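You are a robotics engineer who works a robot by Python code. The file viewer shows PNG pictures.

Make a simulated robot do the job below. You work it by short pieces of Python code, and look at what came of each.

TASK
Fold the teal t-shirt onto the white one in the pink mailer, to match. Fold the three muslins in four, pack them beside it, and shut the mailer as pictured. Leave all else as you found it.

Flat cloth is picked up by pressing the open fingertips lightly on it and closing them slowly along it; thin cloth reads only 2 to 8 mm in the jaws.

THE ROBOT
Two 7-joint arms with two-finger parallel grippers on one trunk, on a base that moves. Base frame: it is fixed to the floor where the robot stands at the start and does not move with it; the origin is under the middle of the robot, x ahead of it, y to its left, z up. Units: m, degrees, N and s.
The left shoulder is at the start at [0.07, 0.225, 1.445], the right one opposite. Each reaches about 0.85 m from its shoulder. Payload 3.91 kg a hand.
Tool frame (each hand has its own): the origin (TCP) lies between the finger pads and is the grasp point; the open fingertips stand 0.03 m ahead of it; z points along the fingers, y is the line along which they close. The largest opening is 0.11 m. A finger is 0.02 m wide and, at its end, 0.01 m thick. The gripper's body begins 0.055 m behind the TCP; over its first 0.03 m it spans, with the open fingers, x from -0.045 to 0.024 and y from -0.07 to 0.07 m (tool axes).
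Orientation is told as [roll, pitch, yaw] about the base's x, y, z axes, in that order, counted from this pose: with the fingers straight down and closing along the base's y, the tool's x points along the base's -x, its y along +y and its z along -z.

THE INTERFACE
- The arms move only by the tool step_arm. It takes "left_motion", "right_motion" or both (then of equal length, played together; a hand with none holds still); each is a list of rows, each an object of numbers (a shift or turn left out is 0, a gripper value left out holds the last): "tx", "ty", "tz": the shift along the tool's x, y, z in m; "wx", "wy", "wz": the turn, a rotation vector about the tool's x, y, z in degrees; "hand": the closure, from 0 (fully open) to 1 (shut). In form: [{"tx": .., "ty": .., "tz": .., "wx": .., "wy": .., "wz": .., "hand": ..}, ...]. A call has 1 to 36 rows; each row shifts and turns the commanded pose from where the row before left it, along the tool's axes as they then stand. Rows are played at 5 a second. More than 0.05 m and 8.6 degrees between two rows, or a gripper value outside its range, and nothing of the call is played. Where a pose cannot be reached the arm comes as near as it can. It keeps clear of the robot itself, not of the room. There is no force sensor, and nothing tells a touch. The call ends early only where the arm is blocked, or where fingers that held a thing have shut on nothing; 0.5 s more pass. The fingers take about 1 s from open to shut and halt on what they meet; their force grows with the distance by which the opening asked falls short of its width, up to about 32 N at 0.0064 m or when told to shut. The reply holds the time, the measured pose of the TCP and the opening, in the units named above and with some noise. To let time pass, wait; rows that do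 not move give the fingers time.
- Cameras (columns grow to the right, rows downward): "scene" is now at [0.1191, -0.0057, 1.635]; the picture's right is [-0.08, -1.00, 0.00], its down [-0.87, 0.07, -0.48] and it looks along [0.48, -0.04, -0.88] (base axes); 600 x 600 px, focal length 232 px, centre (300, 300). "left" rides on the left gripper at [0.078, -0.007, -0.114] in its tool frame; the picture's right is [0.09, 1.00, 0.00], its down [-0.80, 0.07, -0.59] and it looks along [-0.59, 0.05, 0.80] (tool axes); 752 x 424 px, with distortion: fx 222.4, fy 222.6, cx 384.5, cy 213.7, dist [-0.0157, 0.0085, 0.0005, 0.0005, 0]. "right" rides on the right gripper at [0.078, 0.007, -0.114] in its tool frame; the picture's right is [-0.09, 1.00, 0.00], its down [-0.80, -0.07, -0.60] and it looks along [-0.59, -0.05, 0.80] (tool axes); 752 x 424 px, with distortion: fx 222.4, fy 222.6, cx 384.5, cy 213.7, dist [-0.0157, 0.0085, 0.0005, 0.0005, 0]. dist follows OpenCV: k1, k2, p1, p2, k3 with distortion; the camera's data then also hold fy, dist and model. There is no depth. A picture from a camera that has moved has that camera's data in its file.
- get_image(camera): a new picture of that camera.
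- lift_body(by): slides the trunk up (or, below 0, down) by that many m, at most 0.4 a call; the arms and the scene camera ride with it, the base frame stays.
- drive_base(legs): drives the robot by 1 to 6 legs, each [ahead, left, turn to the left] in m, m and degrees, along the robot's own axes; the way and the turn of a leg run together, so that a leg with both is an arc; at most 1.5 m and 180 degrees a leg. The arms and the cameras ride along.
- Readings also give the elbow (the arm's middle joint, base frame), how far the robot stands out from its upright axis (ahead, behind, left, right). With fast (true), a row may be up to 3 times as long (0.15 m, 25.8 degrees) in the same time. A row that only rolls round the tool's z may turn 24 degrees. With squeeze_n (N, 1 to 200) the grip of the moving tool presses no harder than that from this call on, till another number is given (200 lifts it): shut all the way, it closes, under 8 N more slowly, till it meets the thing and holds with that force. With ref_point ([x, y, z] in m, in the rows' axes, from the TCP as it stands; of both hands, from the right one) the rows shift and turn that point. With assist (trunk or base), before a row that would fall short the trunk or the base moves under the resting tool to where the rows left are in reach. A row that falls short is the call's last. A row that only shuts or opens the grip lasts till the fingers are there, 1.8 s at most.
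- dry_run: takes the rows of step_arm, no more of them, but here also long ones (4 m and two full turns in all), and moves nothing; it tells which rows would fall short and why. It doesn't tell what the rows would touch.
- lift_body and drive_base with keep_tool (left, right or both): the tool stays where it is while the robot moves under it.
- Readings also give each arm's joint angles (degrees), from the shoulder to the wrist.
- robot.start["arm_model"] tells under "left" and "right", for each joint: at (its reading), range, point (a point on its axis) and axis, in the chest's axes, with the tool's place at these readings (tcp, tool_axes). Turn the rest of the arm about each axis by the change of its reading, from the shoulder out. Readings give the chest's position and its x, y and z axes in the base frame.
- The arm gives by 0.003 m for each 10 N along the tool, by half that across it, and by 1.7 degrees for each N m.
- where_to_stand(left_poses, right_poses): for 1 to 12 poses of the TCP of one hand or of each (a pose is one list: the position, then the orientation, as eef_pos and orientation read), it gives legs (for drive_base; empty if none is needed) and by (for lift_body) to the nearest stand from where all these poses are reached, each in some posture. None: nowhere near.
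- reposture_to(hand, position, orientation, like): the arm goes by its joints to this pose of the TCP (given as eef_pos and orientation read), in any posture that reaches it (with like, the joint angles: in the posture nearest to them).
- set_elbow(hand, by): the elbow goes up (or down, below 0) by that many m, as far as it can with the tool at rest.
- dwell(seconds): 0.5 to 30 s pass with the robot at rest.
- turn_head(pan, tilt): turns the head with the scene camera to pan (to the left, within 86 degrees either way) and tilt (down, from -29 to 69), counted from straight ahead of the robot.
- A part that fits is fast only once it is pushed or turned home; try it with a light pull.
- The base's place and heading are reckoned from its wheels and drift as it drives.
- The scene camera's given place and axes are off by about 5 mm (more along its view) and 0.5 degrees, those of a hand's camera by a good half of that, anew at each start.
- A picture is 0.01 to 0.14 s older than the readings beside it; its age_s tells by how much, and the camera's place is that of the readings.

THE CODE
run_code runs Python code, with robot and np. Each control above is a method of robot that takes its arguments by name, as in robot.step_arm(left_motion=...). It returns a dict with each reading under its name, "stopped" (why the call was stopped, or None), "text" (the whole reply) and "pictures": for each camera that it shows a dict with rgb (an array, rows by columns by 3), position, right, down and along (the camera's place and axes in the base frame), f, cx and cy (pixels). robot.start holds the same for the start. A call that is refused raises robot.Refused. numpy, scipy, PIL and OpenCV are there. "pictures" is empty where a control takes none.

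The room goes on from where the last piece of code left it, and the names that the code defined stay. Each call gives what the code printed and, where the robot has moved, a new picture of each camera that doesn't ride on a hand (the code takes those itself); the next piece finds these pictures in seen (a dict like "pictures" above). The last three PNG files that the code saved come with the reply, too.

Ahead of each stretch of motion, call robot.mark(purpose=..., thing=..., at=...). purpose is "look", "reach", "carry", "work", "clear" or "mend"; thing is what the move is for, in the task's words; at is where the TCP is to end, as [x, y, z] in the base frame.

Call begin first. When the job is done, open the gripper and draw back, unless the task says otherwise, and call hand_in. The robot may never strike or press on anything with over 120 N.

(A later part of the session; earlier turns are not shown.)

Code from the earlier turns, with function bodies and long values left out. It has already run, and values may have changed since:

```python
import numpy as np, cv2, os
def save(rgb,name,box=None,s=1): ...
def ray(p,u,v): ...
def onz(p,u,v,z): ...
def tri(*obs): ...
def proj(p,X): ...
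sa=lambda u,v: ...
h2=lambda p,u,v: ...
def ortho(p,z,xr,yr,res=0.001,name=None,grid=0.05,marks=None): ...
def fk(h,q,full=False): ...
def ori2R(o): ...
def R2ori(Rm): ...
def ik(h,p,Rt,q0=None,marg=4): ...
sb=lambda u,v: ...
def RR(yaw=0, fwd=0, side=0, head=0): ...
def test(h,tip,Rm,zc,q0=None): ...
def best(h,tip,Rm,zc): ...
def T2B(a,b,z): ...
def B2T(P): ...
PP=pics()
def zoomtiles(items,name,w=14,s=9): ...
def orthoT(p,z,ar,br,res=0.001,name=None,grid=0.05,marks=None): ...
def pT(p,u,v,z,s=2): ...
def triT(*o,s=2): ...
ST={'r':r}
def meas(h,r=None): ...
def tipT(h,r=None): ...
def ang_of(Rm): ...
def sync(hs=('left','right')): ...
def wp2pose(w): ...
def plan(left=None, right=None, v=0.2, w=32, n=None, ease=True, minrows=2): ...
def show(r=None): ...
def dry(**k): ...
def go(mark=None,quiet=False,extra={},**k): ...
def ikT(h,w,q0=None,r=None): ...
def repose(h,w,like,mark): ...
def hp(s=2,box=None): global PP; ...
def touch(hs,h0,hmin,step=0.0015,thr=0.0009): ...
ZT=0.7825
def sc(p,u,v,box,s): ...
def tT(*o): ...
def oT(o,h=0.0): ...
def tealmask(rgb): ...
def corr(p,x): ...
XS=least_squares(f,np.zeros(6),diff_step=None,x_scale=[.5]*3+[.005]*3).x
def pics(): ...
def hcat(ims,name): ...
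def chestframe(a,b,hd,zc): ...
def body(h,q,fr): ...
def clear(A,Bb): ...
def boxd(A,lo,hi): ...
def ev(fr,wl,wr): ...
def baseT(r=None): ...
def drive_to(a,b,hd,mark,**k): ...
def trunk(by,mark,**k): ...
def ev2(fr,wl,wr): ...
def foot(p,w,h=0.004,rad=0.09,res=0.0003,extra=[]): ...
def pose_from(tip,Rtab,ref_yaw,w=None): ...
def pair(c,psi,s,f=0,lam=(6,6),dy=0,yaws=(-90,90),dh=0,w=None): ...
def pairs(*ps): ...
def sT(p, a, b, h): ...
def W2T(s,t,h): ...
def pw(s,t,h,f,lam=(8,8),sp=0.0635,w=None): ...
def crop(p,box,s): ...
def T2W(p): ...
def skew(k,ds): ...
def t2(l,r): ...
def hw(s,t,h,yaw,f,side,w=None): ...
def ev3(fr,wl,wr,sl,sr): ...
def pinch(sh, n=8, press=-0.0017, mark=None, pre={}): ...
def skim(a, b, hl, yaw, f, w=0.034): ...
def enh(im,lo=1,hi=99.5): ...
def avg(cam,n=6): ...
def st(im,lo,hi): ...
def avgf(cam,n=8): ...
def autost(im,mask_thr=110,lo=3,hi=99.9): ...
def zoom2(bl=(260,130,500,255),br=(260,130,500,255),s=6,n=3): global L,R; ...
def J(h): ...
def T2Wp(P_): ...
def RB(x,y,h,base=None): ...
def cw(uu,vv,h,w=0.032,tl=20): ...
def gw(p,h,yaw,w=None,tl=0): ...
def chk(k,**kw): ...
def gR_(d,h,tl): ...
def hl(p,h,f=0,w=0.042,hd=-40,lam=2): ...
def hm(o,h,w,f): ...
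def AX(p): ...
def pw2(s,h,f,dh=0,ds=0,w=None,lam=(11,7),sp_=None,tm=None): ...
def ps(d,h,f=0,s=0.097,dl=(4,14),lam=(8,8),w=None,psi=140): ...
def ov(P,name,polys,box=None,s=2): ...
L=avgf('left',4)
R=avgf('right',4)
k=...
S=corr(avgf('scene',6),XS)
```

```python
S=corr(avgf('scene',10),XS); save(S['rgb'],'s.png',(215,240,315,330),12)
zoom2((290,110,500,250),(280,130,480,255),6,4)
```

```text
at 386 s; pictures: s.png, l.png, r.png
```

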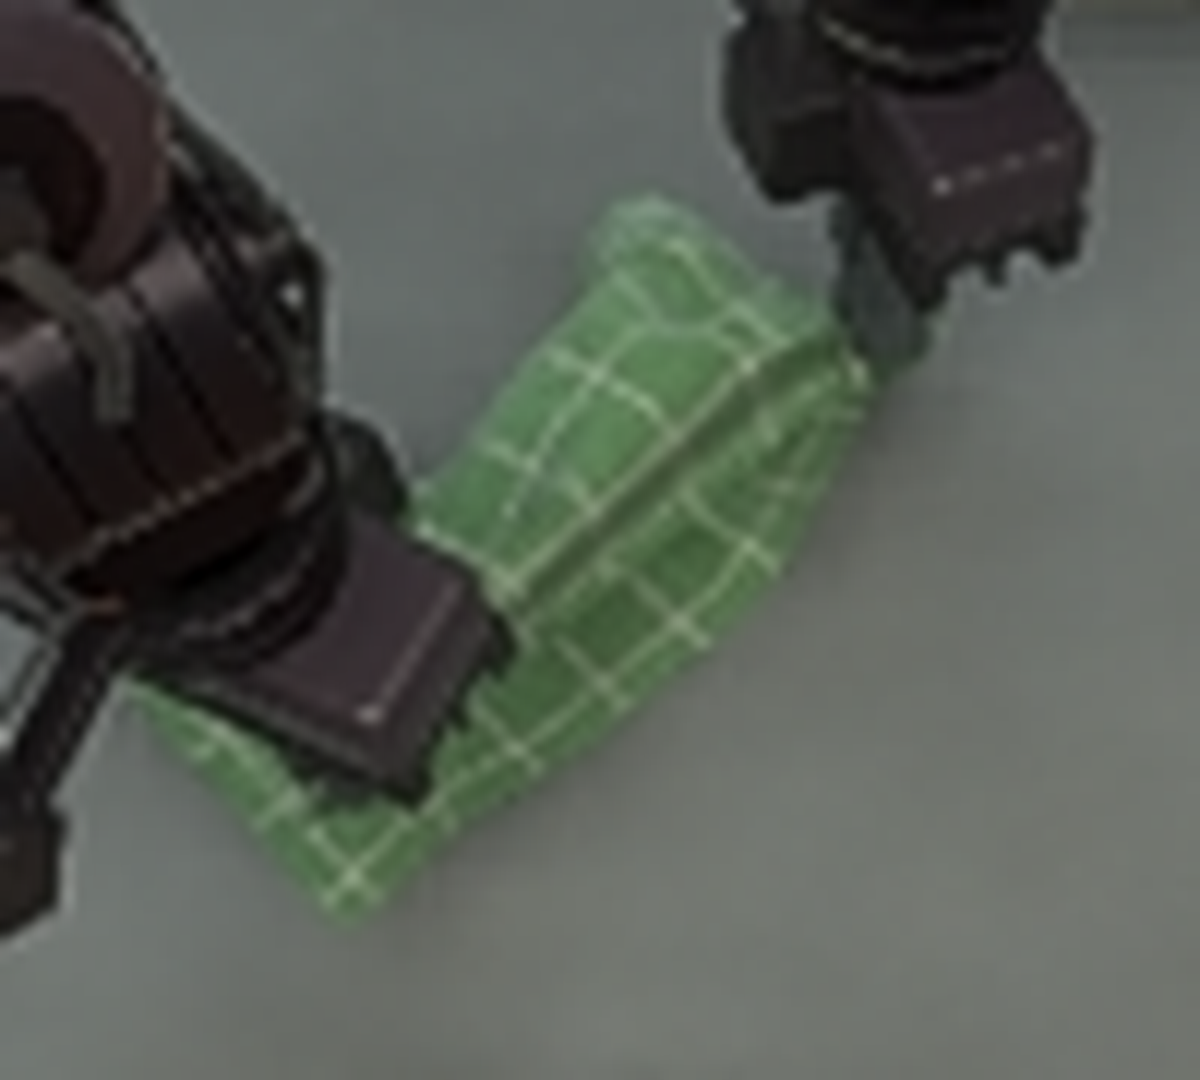

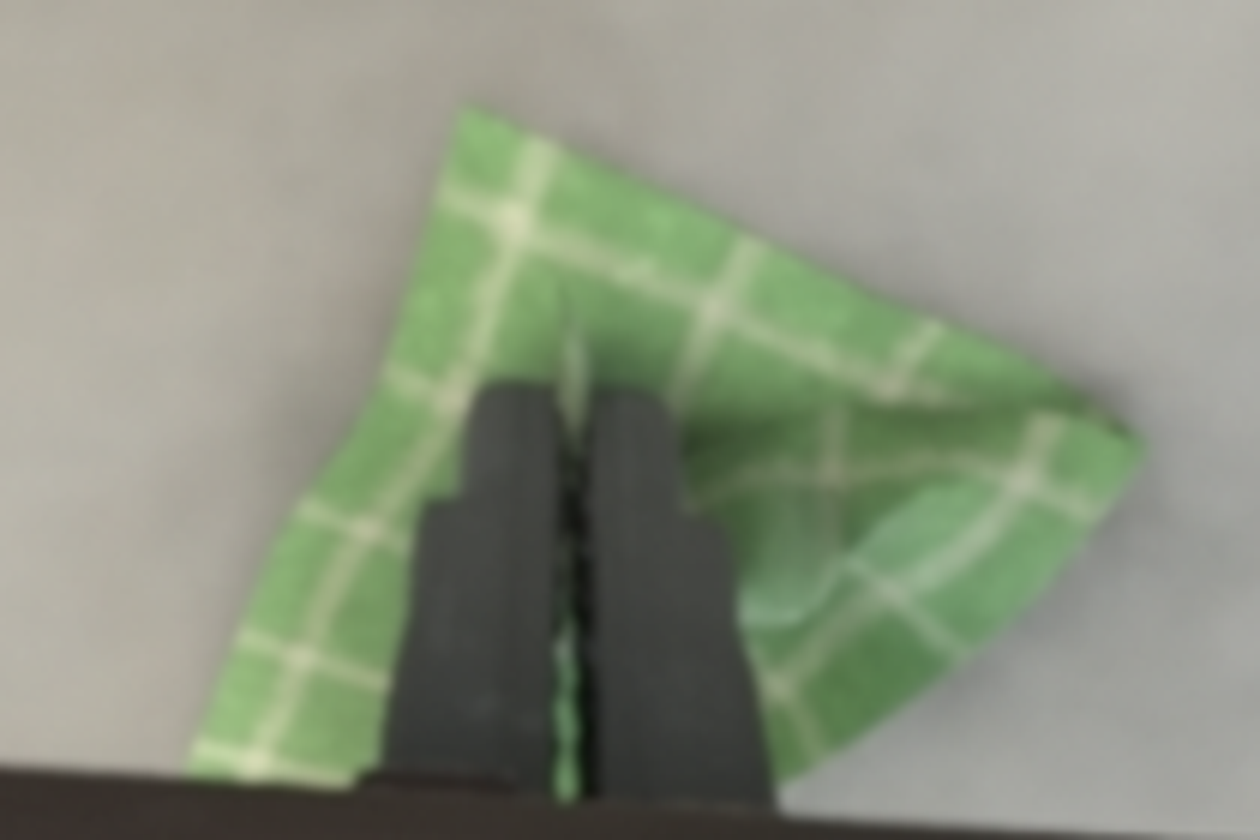

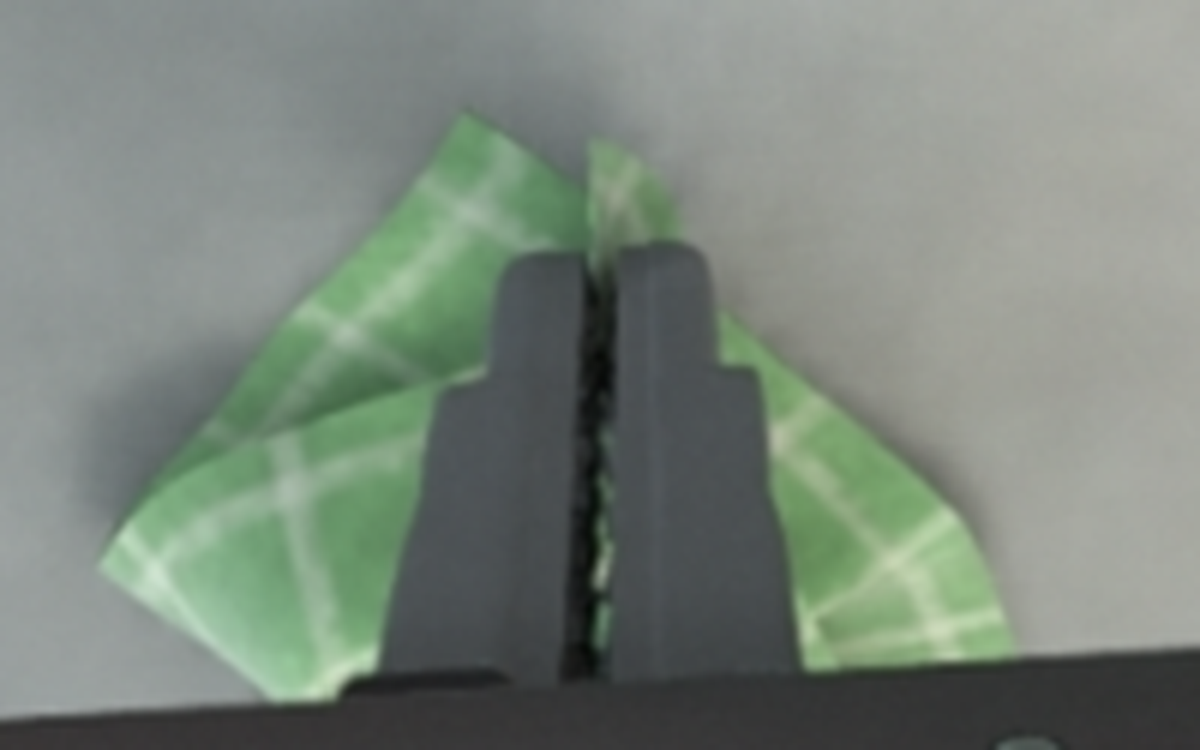

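```python
BL=(290,110,500,250); BR=(280,130,480,255); BS=(215,240,315,330)
for nm,uv in (('Lcorner',(463,103)),('l2',(748,238)),('l3',(935,325)),('crest',(1145,450)),('s1',(1092,518)),('s2',(965,658)),('s3',(820,755)),('A1',(1022,480)),('A2',(890,595)),('A3',(780,690)),('B1',(830,465)),('e2',(388,378)),('e3',(300,508)),('e4',(238,637)),('e5',(195,750))):
    print(nm,[oT(sc(L,*uv,BL,6),h)[:2].round(3).tolist() for h in (0.002,0.012,0.025)])
for nm,uv in (('Rcorner',(466,110)),('l2',(295,312)),('l3',(210,425)),('crest',(98,568)),('s1',(270,695)),('A1',(150,572)),('B1',(292,482)),('e2',(815,402)),('e3',(955,512)),('e4',(1000,612))):
    print(nm,[oT(sc(R,*uv,BR,6),h)[:2].round(3).tolist() for h in (0.002,0.012,0.025)])
for nm,uv in (('Lc',(345,922)),('e3',(535,768)),('e4',(622,705)),('e5',(705,643)),('e6',(775,565)),('crest',(650,198)),('t',(600,372)),('t',(530,465)),('t',(672,432)),('t',(590,505)),('t',(510,585)),('t',(750,362)),('edge',(607,565)),('edge',(685,495)),('edge',(770,430))):
    print(nm,[oT(sc(S,*uv,BS,12),h)[:2].round(3).tolist() for h in (0.002,0.015,0.03)])
```

```text
Lcorner [[0.189, 0.745], [0.185, 0.747], [0.181, 0.75]]
l2 [[0.219, 0.769], [0.214, 0.77], [0.207, 0.771]]
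l3 [[0.242, 0.788], [0.235, 0.787], [0.226, 0.786]]
crest [[0.276, 0.81], [0.267, 0.808], [0.255, 0.805]]
s1 [[0.285, 0.801], [0.276, 0.799], [0.263, 0.797]]
s2 [[0.306, 0.776], [0.295, 0.776], [0.281, 0.776]]
s3 [[0.318, 0.747], [0.306, 0.749], [0.291, 0.752]]
A1 [[0.273, 0.793], [0.264, 0.792], [0.253, 0.79]]
A2 [[0.286, 0.769], [0.277, 0.769], [0.264, 0.77]]
A3 [[0.299, 0.746], [0.288, 0.748], [0.275, 0.751]]
B1 [[0.258, 0.768], [0.25, 0.769], [0.24, 0.769]]
e2 [[0.217, 0.718], [0.212, 0.722], [0.205, 0.727]]
e3 [[0.231, 0.696], [0.225, 0.701], [0.217, 0.708]]
e4 [[0.248, 0.673], [0.241, 0.679], [0.232, 0.688]]
e5 [[0.267, 0.651], [0.259, 0.659], [0.248, 0.67]]
Rcorner [[0.377, 0.589], [0.377, 0.584], [0.377, 0.577]]
l2 [[0.394, 0.626], [0.392, 0.619], [0.391, 0.609]]
l3 [[0.403, 0.652], [0.402, 0.642], [0.399, 0.63]]
crest [[0.419, 0.69], [0.416, 0.678], [0.412, 0.663]]
s1 [[0.386, 0.714], [0.386, 0.701], [0.385, 0.684]]
A1 [[0.41, 0.688], [0.408, 0.676], [0.405, 0.661]]
B1 [[0.39, 0.659], [0.389, 0.65], [0.388, 0.637]]
e2 [[0.318, 0.618], [0.321, 0.611], [0.326, 0.602]]
e3 [[0.288, 0.632], [0.294, 0.624], [0.301, 0.613]]
e4 [[0.27, 0.65], [0.277, 0.641], [0.286, 0.629]]
Lc [[0.191, 0.748], [0.185, 0.745], [0.178, 0.742]]
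e3 [[0.233, 0.698], [0.226, 0.697], [0.218, 0.694]]
e4 [[0.251, 0.675], [0.244, 0.674], [0.235, 0.672]]
e5 [[0.269, 0.652], [0.261, 0.651], [0.252, 0.65]]
e6 [[0.293, 0.632], [0.285, 0.631], [0.275, 0.631]]
crest [[0.426, 0.665], [0.415, 0.664], [0.403, 0.662]]
t [[0.362, 0.68], [0.353, 0.679], [0.342, 0.677]]
t [[0.331, 0.7], [0.322, 0.699], [0.312, 0.696]]
t [[0.34, 0.66], [0.331, 0.659], [0.32, 0.658]]
t [[0.316, 0.684], [0.308, 0.682], [0.298, 0.68]]
t [[0.291, 0.706], [0.283, 0.704], [0.274, 0.702]]
t [[0.363, 0.637], [0.354, 0.636], [0.343, 0.635]]
edge [[0.296, 0.679], [0.288, 0.677], [0.278, 0.676]]
edge [[0.318, 0.657], [0.309, 0.656], [0.299, 0.654]]
edge [[0.339, 0.632], [0.33, 0.631], [0.319, 0.63]]
at 386 s; pictures: none, as the robot has not moved
```

```python
k=pairs(pair((0.272,0.655,0.029),131,0.098,-10,(4,5),yaws=(-56,56)),pair((0.273,0.656,0.018),131,0.098,-13,(4,5),yaws=(-52,52)),pair((0.279,0.661,0.007),131,0.099,-13,(4,5),yaws=(-50,50)))
chk(k)
d=dry(**k,v=0.07,w=30)
assert 'every row' in d['text']
go(**k,v=0.07,w=30,mark=('work','green muslin','left'))
S=corr(avgf('scene',8),XS); save(S['rgb'],'s.png',(215,240,315,330),12)
zoom2((260,110,500,250),(260,110,500,255),5,4)
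```

```text
min clear 0.07 lid 0.237 (0, 32, 0.07, [79, 33, -110, 84, -58, 6, 132], [77, -18, -143, 19, -61, 43, 52])
rows 7 right hand would fall short: row 7 (row 7: the arm is stretched; short by 0.004 m and 0.0 degrees; the last pose is in reach with the trunk moved by -0.05 m; with assist the robot looks for a place from which the rows are in reach)
Traceback (most recent call last):
  File "code168", line 5, in <module>
    assert 'every row' in d['text']
           ^^^^^^^^^^^^^^^^^^^^^^^^
AssertionError
at 386 s; pictures: scene
```

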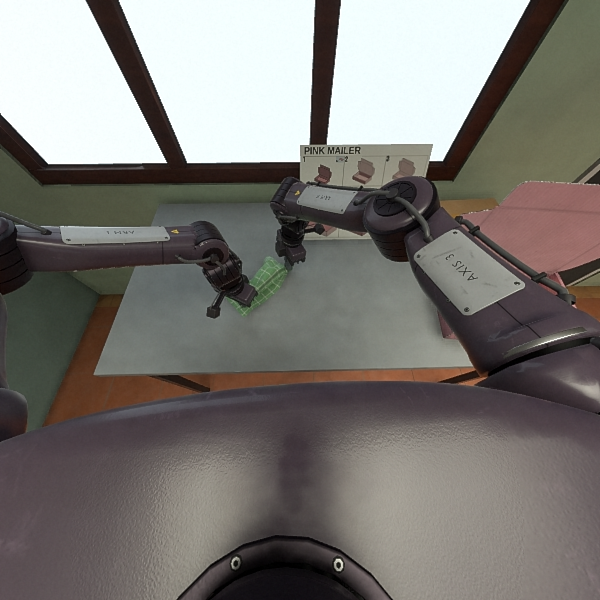

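```python
k=pairs(pair((0.272,0.655,0.029),131,0.098,-6,(5,7),yaws=(-56,56)),pair((0.273,0.656,0.018),131,0.098,-8,(5,8),yaws=(-52,52)),pair((0.279,0.661,0.007),131,0.099,-7,(5,8),yaws=(-50,50)))
chk(k)
d=dry(**k,v=0.07,w=30)
assert 'every row' in d['text']
go(**k,v=0.07,w=30,mark=('work','green muslin','left'))
S=corr(avgf('scene',8),XS); save(S['rgb'],'s.png',(215,240,315,330),12)
zoom2((260,110,500,250),(260,110,500,255),5,4)
```

```text
min clear 0.08 lid 0.232 (0, 16, 0.08, [79, 34, -111, 89, -57, -2, 135], [76, -17, -143, 19, -57, 46, 53])
rows 6 every row is in reach
L tip [0.2167 0.7333 0.0081] cmd [0.2141 0.7357 0.007 ] ang [-9.1 -1.7 -8.9] w 0.0023 q [  80   34 -112   89  -56   -1  135]
R tip [0.3418 0.5871 0.0064] cmd [0.3439 0.5863 0.007 ] ang [ 91.1 -10.9   1.5] w 0.002 q [ 58 -13  -9  13 -38 -80 -38]
t 390.1 chest [0.1322, 0.5782, 1.2672] stopped None
at 390 s; pictures: scene, s.png, l.png, r.png
```

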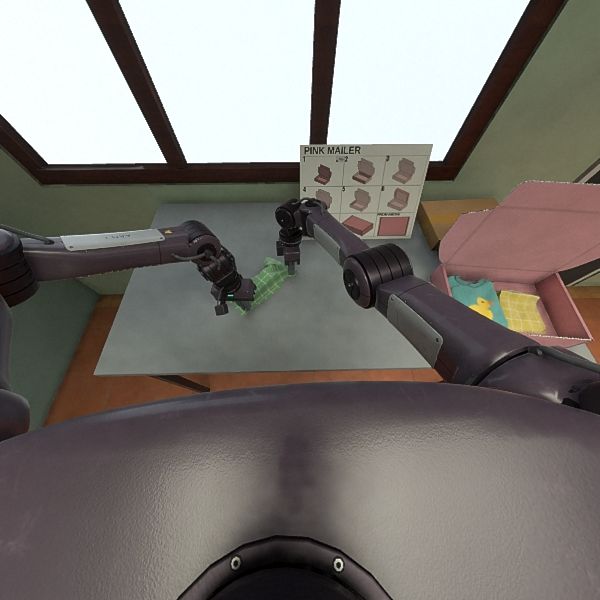

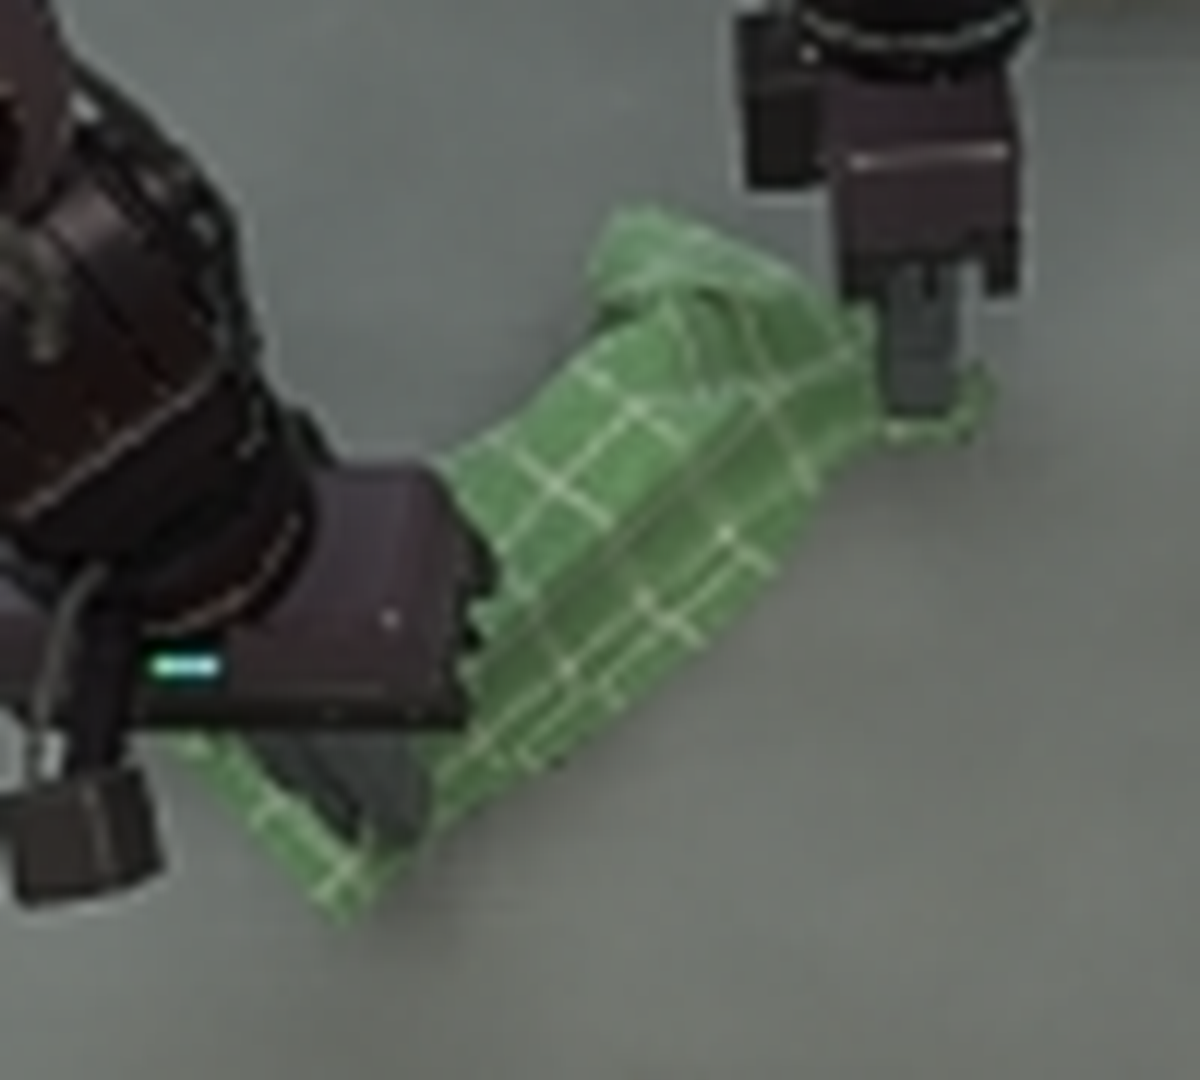

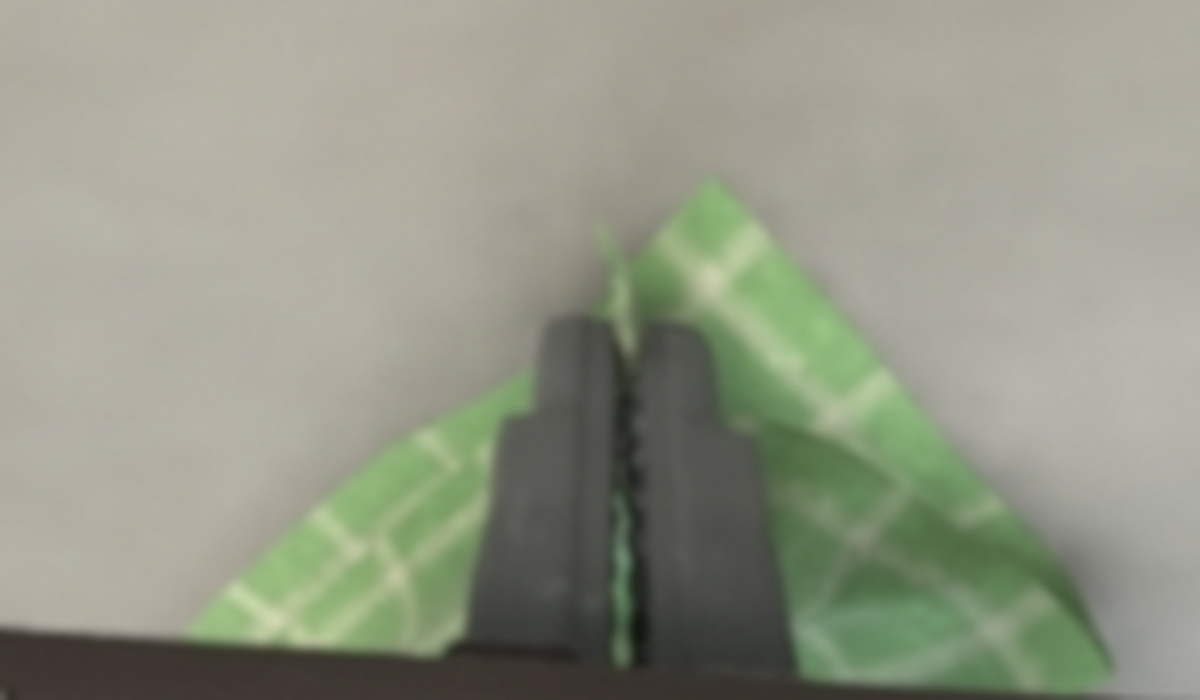

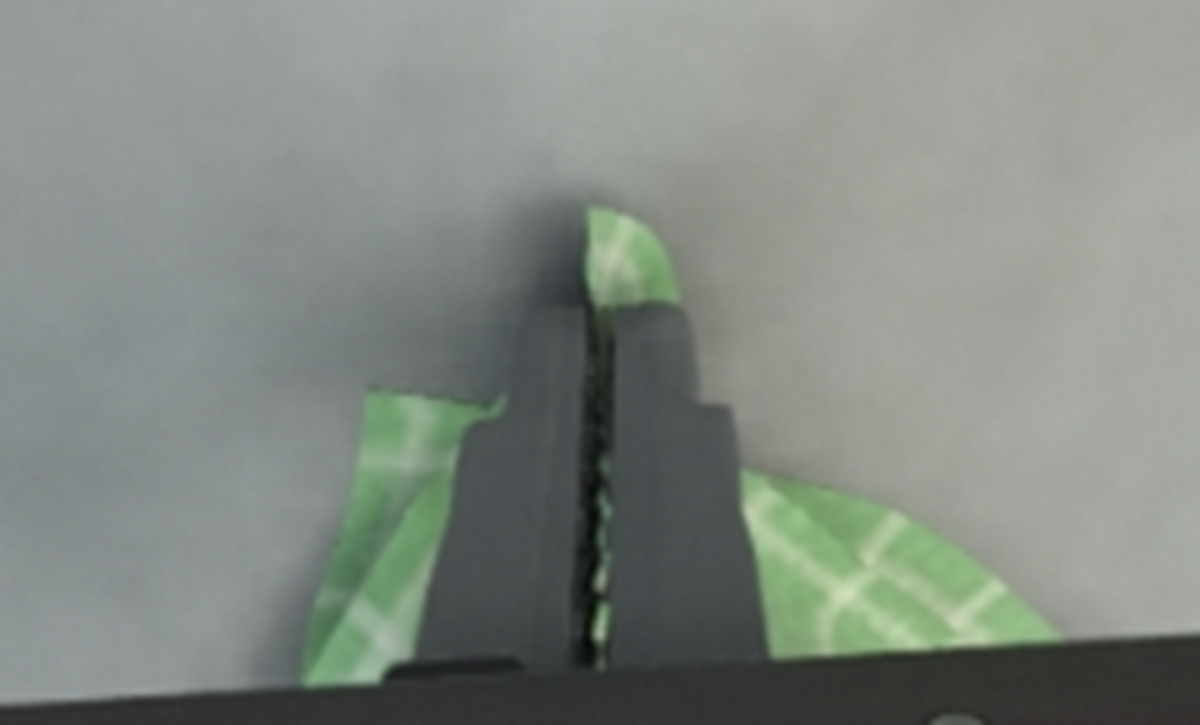

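```python
print(B2T(np.array(ST['r']['right_elbow']))-[0,0,ZT])
k=pairs(pair((0.276,0.6585,0.007),131,0.101,-4,(5,8),yaws=(-50,50),w=0.034))
go(**k,n=3,ease=False,mark=('clear','green muslin','left'),quiet=True)
k=pairs(pair((0.272,0.655,0.016),131,0.104,0,(5,8),yaws=(-52,50),w=0.044),pair((0.272,0.657,0.05),128,0.102,4,(7,8),yaws=(-58,48),w=0.05))
chk(k); assert 'every row' in dry(**k,v=0.1)['text']
go(**k,v=0.1,mark=('clear','green muslin','left'))
S=corr(avgf('scene',8),XS); save(S['rgb'],'s.png',(215,240,315,330),12)
hp(2)
```

```text
[0.08220618 0.45106556 0.3485    ]
min clear 0.093 lid 0.218 (0, 0, 0.097, [87, 36, -114, 103, -59, -14, 134], [43, -10, 1, 45, -70, -89, -9])
rows 4 every row is in reach
L tip [0.2095 0.7377 0.0493] cmd [0.2092 0.7374 0.05  ] ang [-20.    7.4  -2.9] w 0.0495 q [  86   37 -113  103  -60  -14  133]
R tip [0.3345 0.5767 0.0499] cmd [0.3348 0.5766 0.05  ] ang [86.6 -1.6  8.9] w 0.0495 q [ 42 -11   2  47 -70 -90 -10]
t 393.2 chest [0.1318, 0.5782, 1.2671] stopped None
at 393 s; pictures: scene, s.png, l.png, r.png
```

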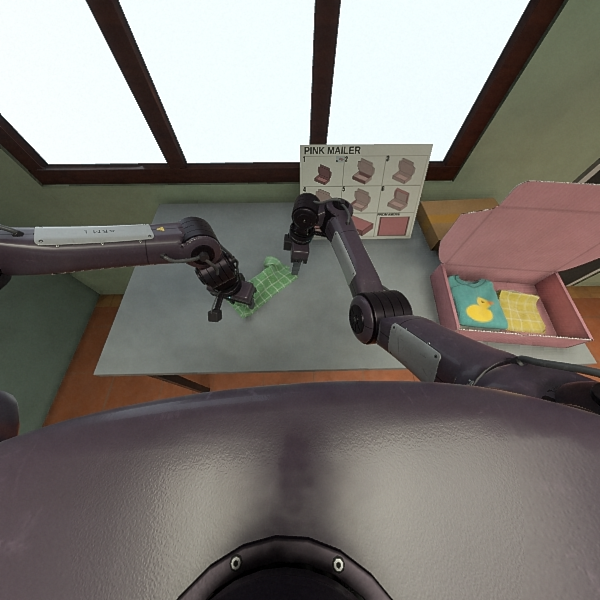

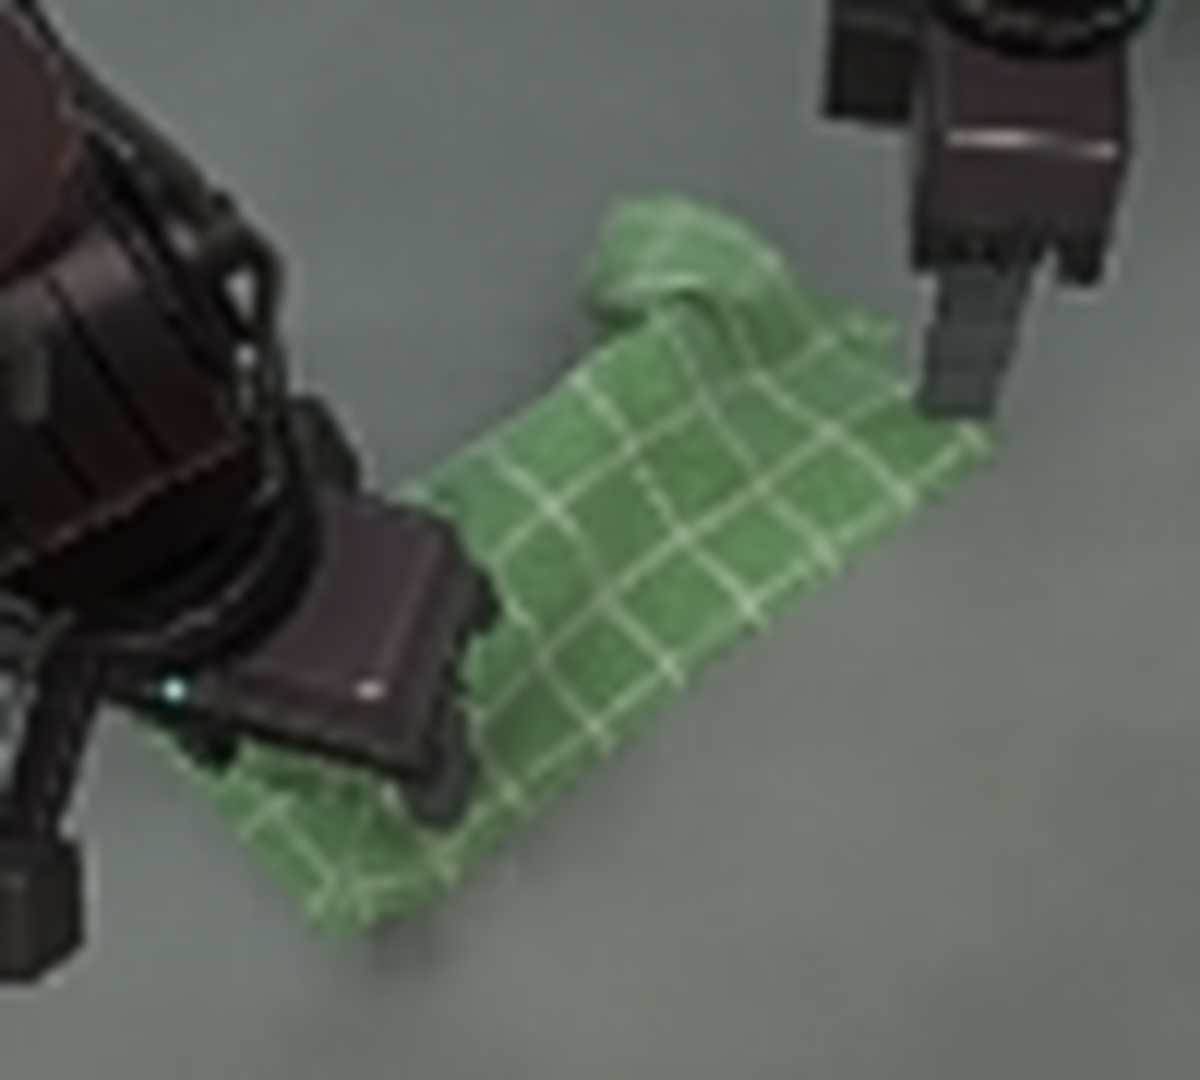

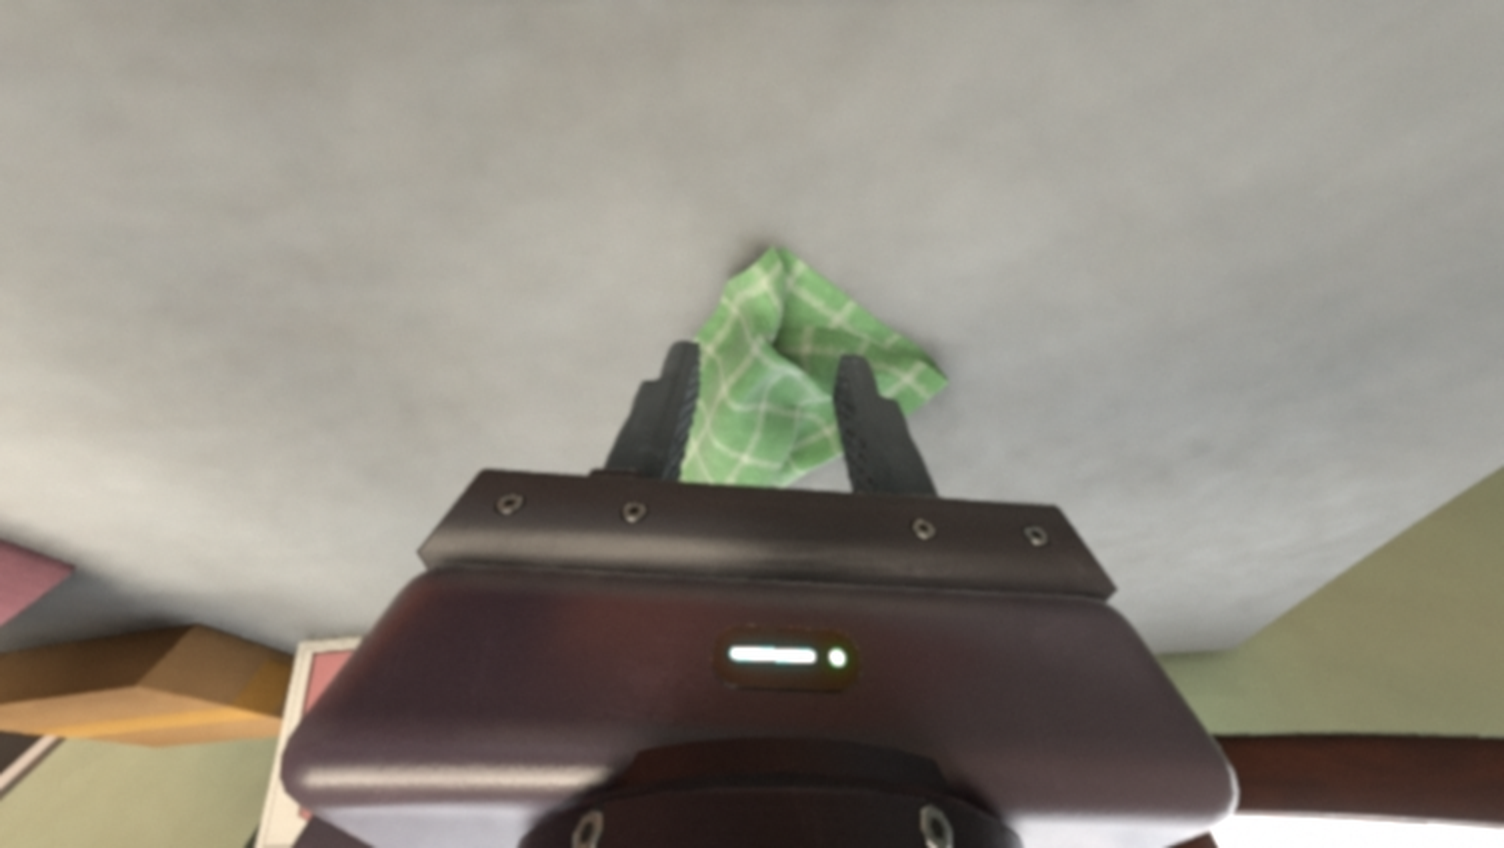

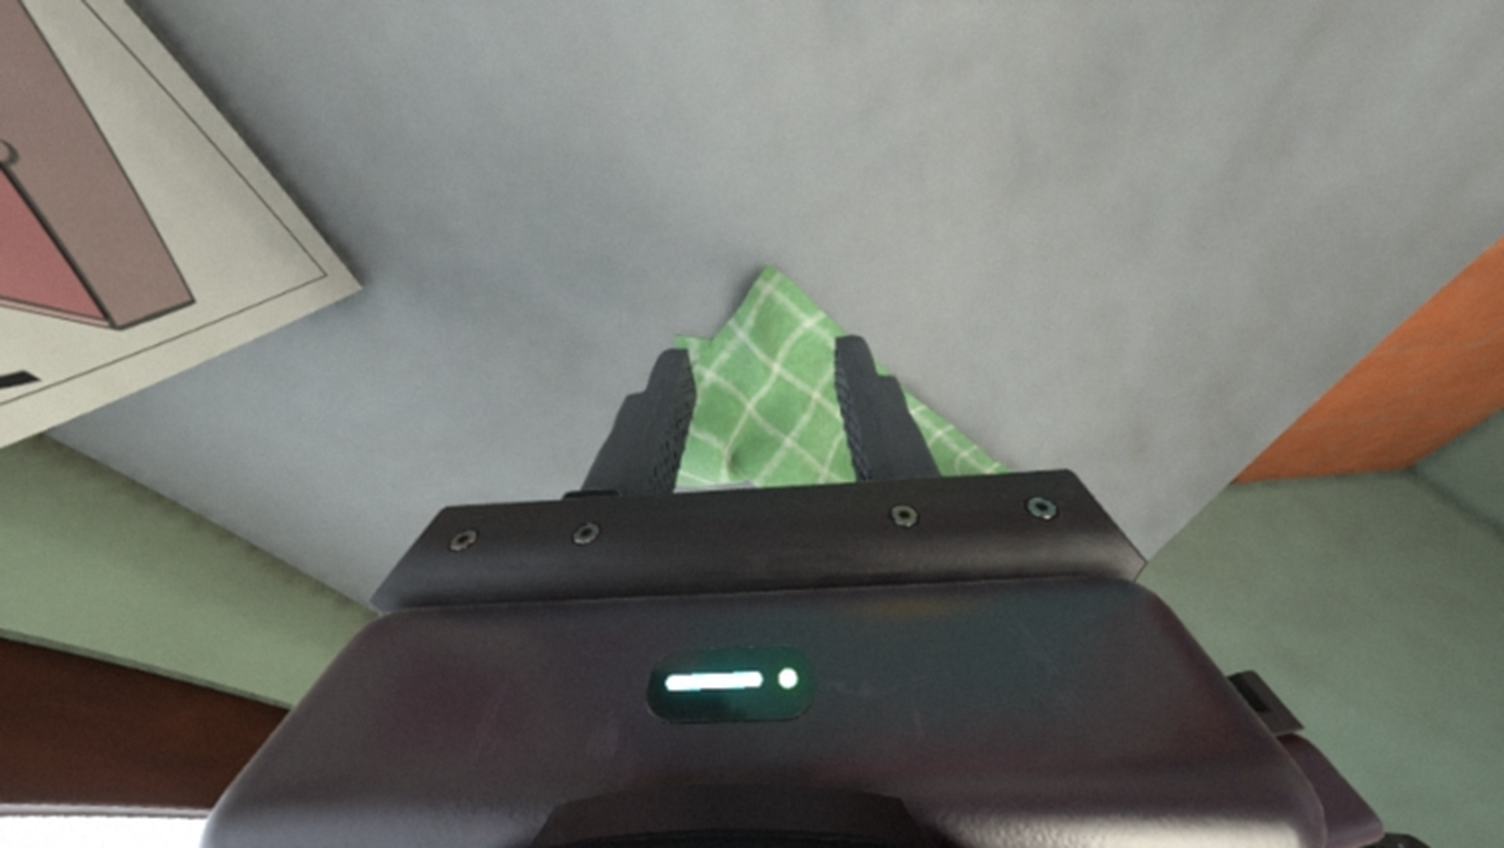

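```python
orthoT(S,ZT+0.006,(0.14,0.46),(0.52,0.86),0.0004,'o.png',0.02)
for uv in ((682,688),(672,668),(607,595),(552,510),(490,455)): print(oT(sc(S,*uv,BS,12),0.006),oT(sc(S,*uv,BS,12),0.018))
cc=np.array([0.300,0.694,0])
q1=pair((0.283,0.668,0.06),100,0.092,6,(10,9),yaws=(-72,62))
q2=pair((0.295,0.685,0.058),68,0.07,3,(9,11),yaws=(-85,80))
q3=pair((0.303,0.695,0.045),44,0.052,0,(6,11),w=0.054)
k=pairs(q1,q2,q3); chk(k); d=dry(**k,v=0.16,w=38)
```

```text
[0.2523 0.6581 0.006 ] [0.2454 0.6571 0.018 ]
[0.2587 0.6607 0.006 ] [0.2518 0.6597 0.018 ]
[0.2833 0.6783 0.006 ] [0.2759 0.6769 0.018 ]
[0.3124 0.6935 0.006 ] [0.3045 0.6919 0.018 ]
[0.3323 0.7111 0.006 ] [0.324  0.7092 0.018 ]
min clear 0.036 lid 0.218 (0, 0, 0.036, [94, 7, -141, 57, -45, 35, 15], [23, -12, -19, 74, -54, -89, 32])
rows 17 every row is in reach
at 393 s; pictures: scene, o.png
```

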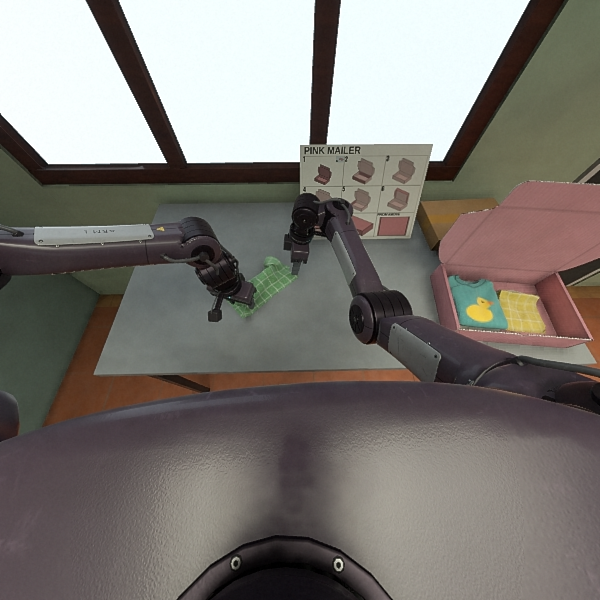

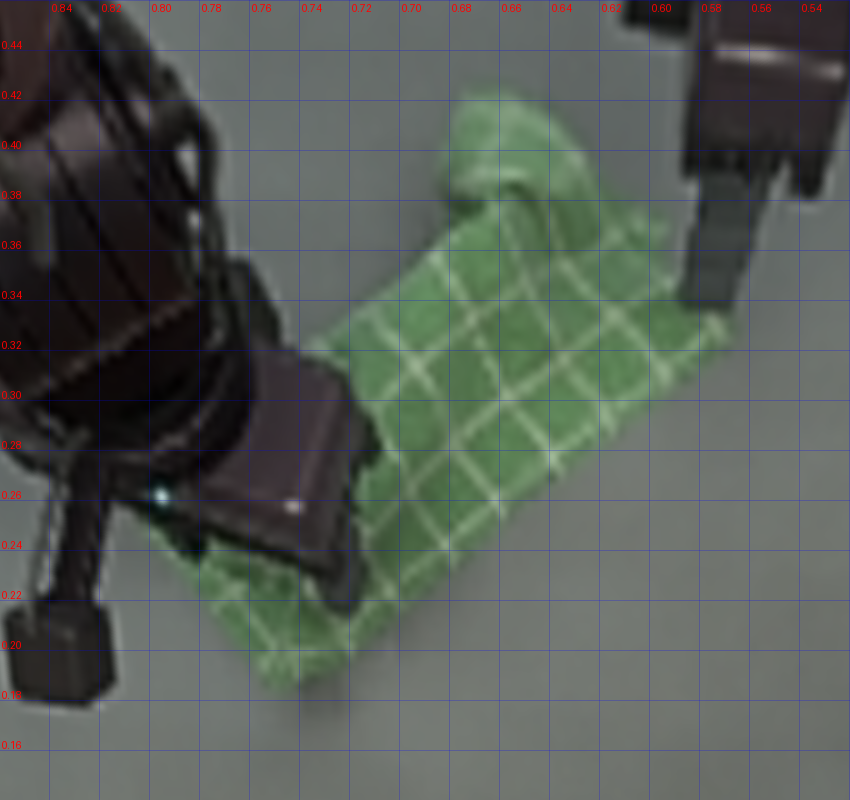

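```python
q1=pair((0.283,0.668,0.06),100,0.092,6,(10,9),yaws=(-72,62))
q2=pair((0.297,0.682,0.06),66,0.072,3,(9,11),yaws=(-85,80))
q3=pair((0.308,0.689,0.045),37,0.054,0,(6,11),w=0.054)
k=pairs(q1,q2,q3); chk(k); d=dry(**k,v=0.16,w=38)
assert 'every row' in d['text']
go(**k,v=0.16,w=38,mark=('reach','green muslin','left'))
zoom2((230,100,540,255),(230,100,540,255),4.5,4)
S=corr(avgf('scene',8),XS); save(S['rgb'],'s.png',(215,240,315,330),12)
```

```text
min clear 0.033 lid 0.218 (0, 0, 0.033, [93, 3, -143, 51, -45, 39, 8], [22, -11, -21, 76, -52, -89, 38])
rows 18 every row is in reach
L tip [0.3515 0.7214 0.0443] cmd [0.3511 0.7215 0.045 ] ang [-143.3   -5.    -3.5] w 0.0534 q [  88    5 -129   45  -59   31   -6]
R tip [0.2642 0.6564 0.0448] cmd [0.2649 0.6565 0.045 ] ang [36.4  8.8  6.5] w 0.0538 q [ 71   8 -91  71 -70 -21 112]
t 399.7 chest [0.1325, 0.5779, 1.2672] stopped None
at 400 s; pictures: scene, l.png, r.png, s.png
```

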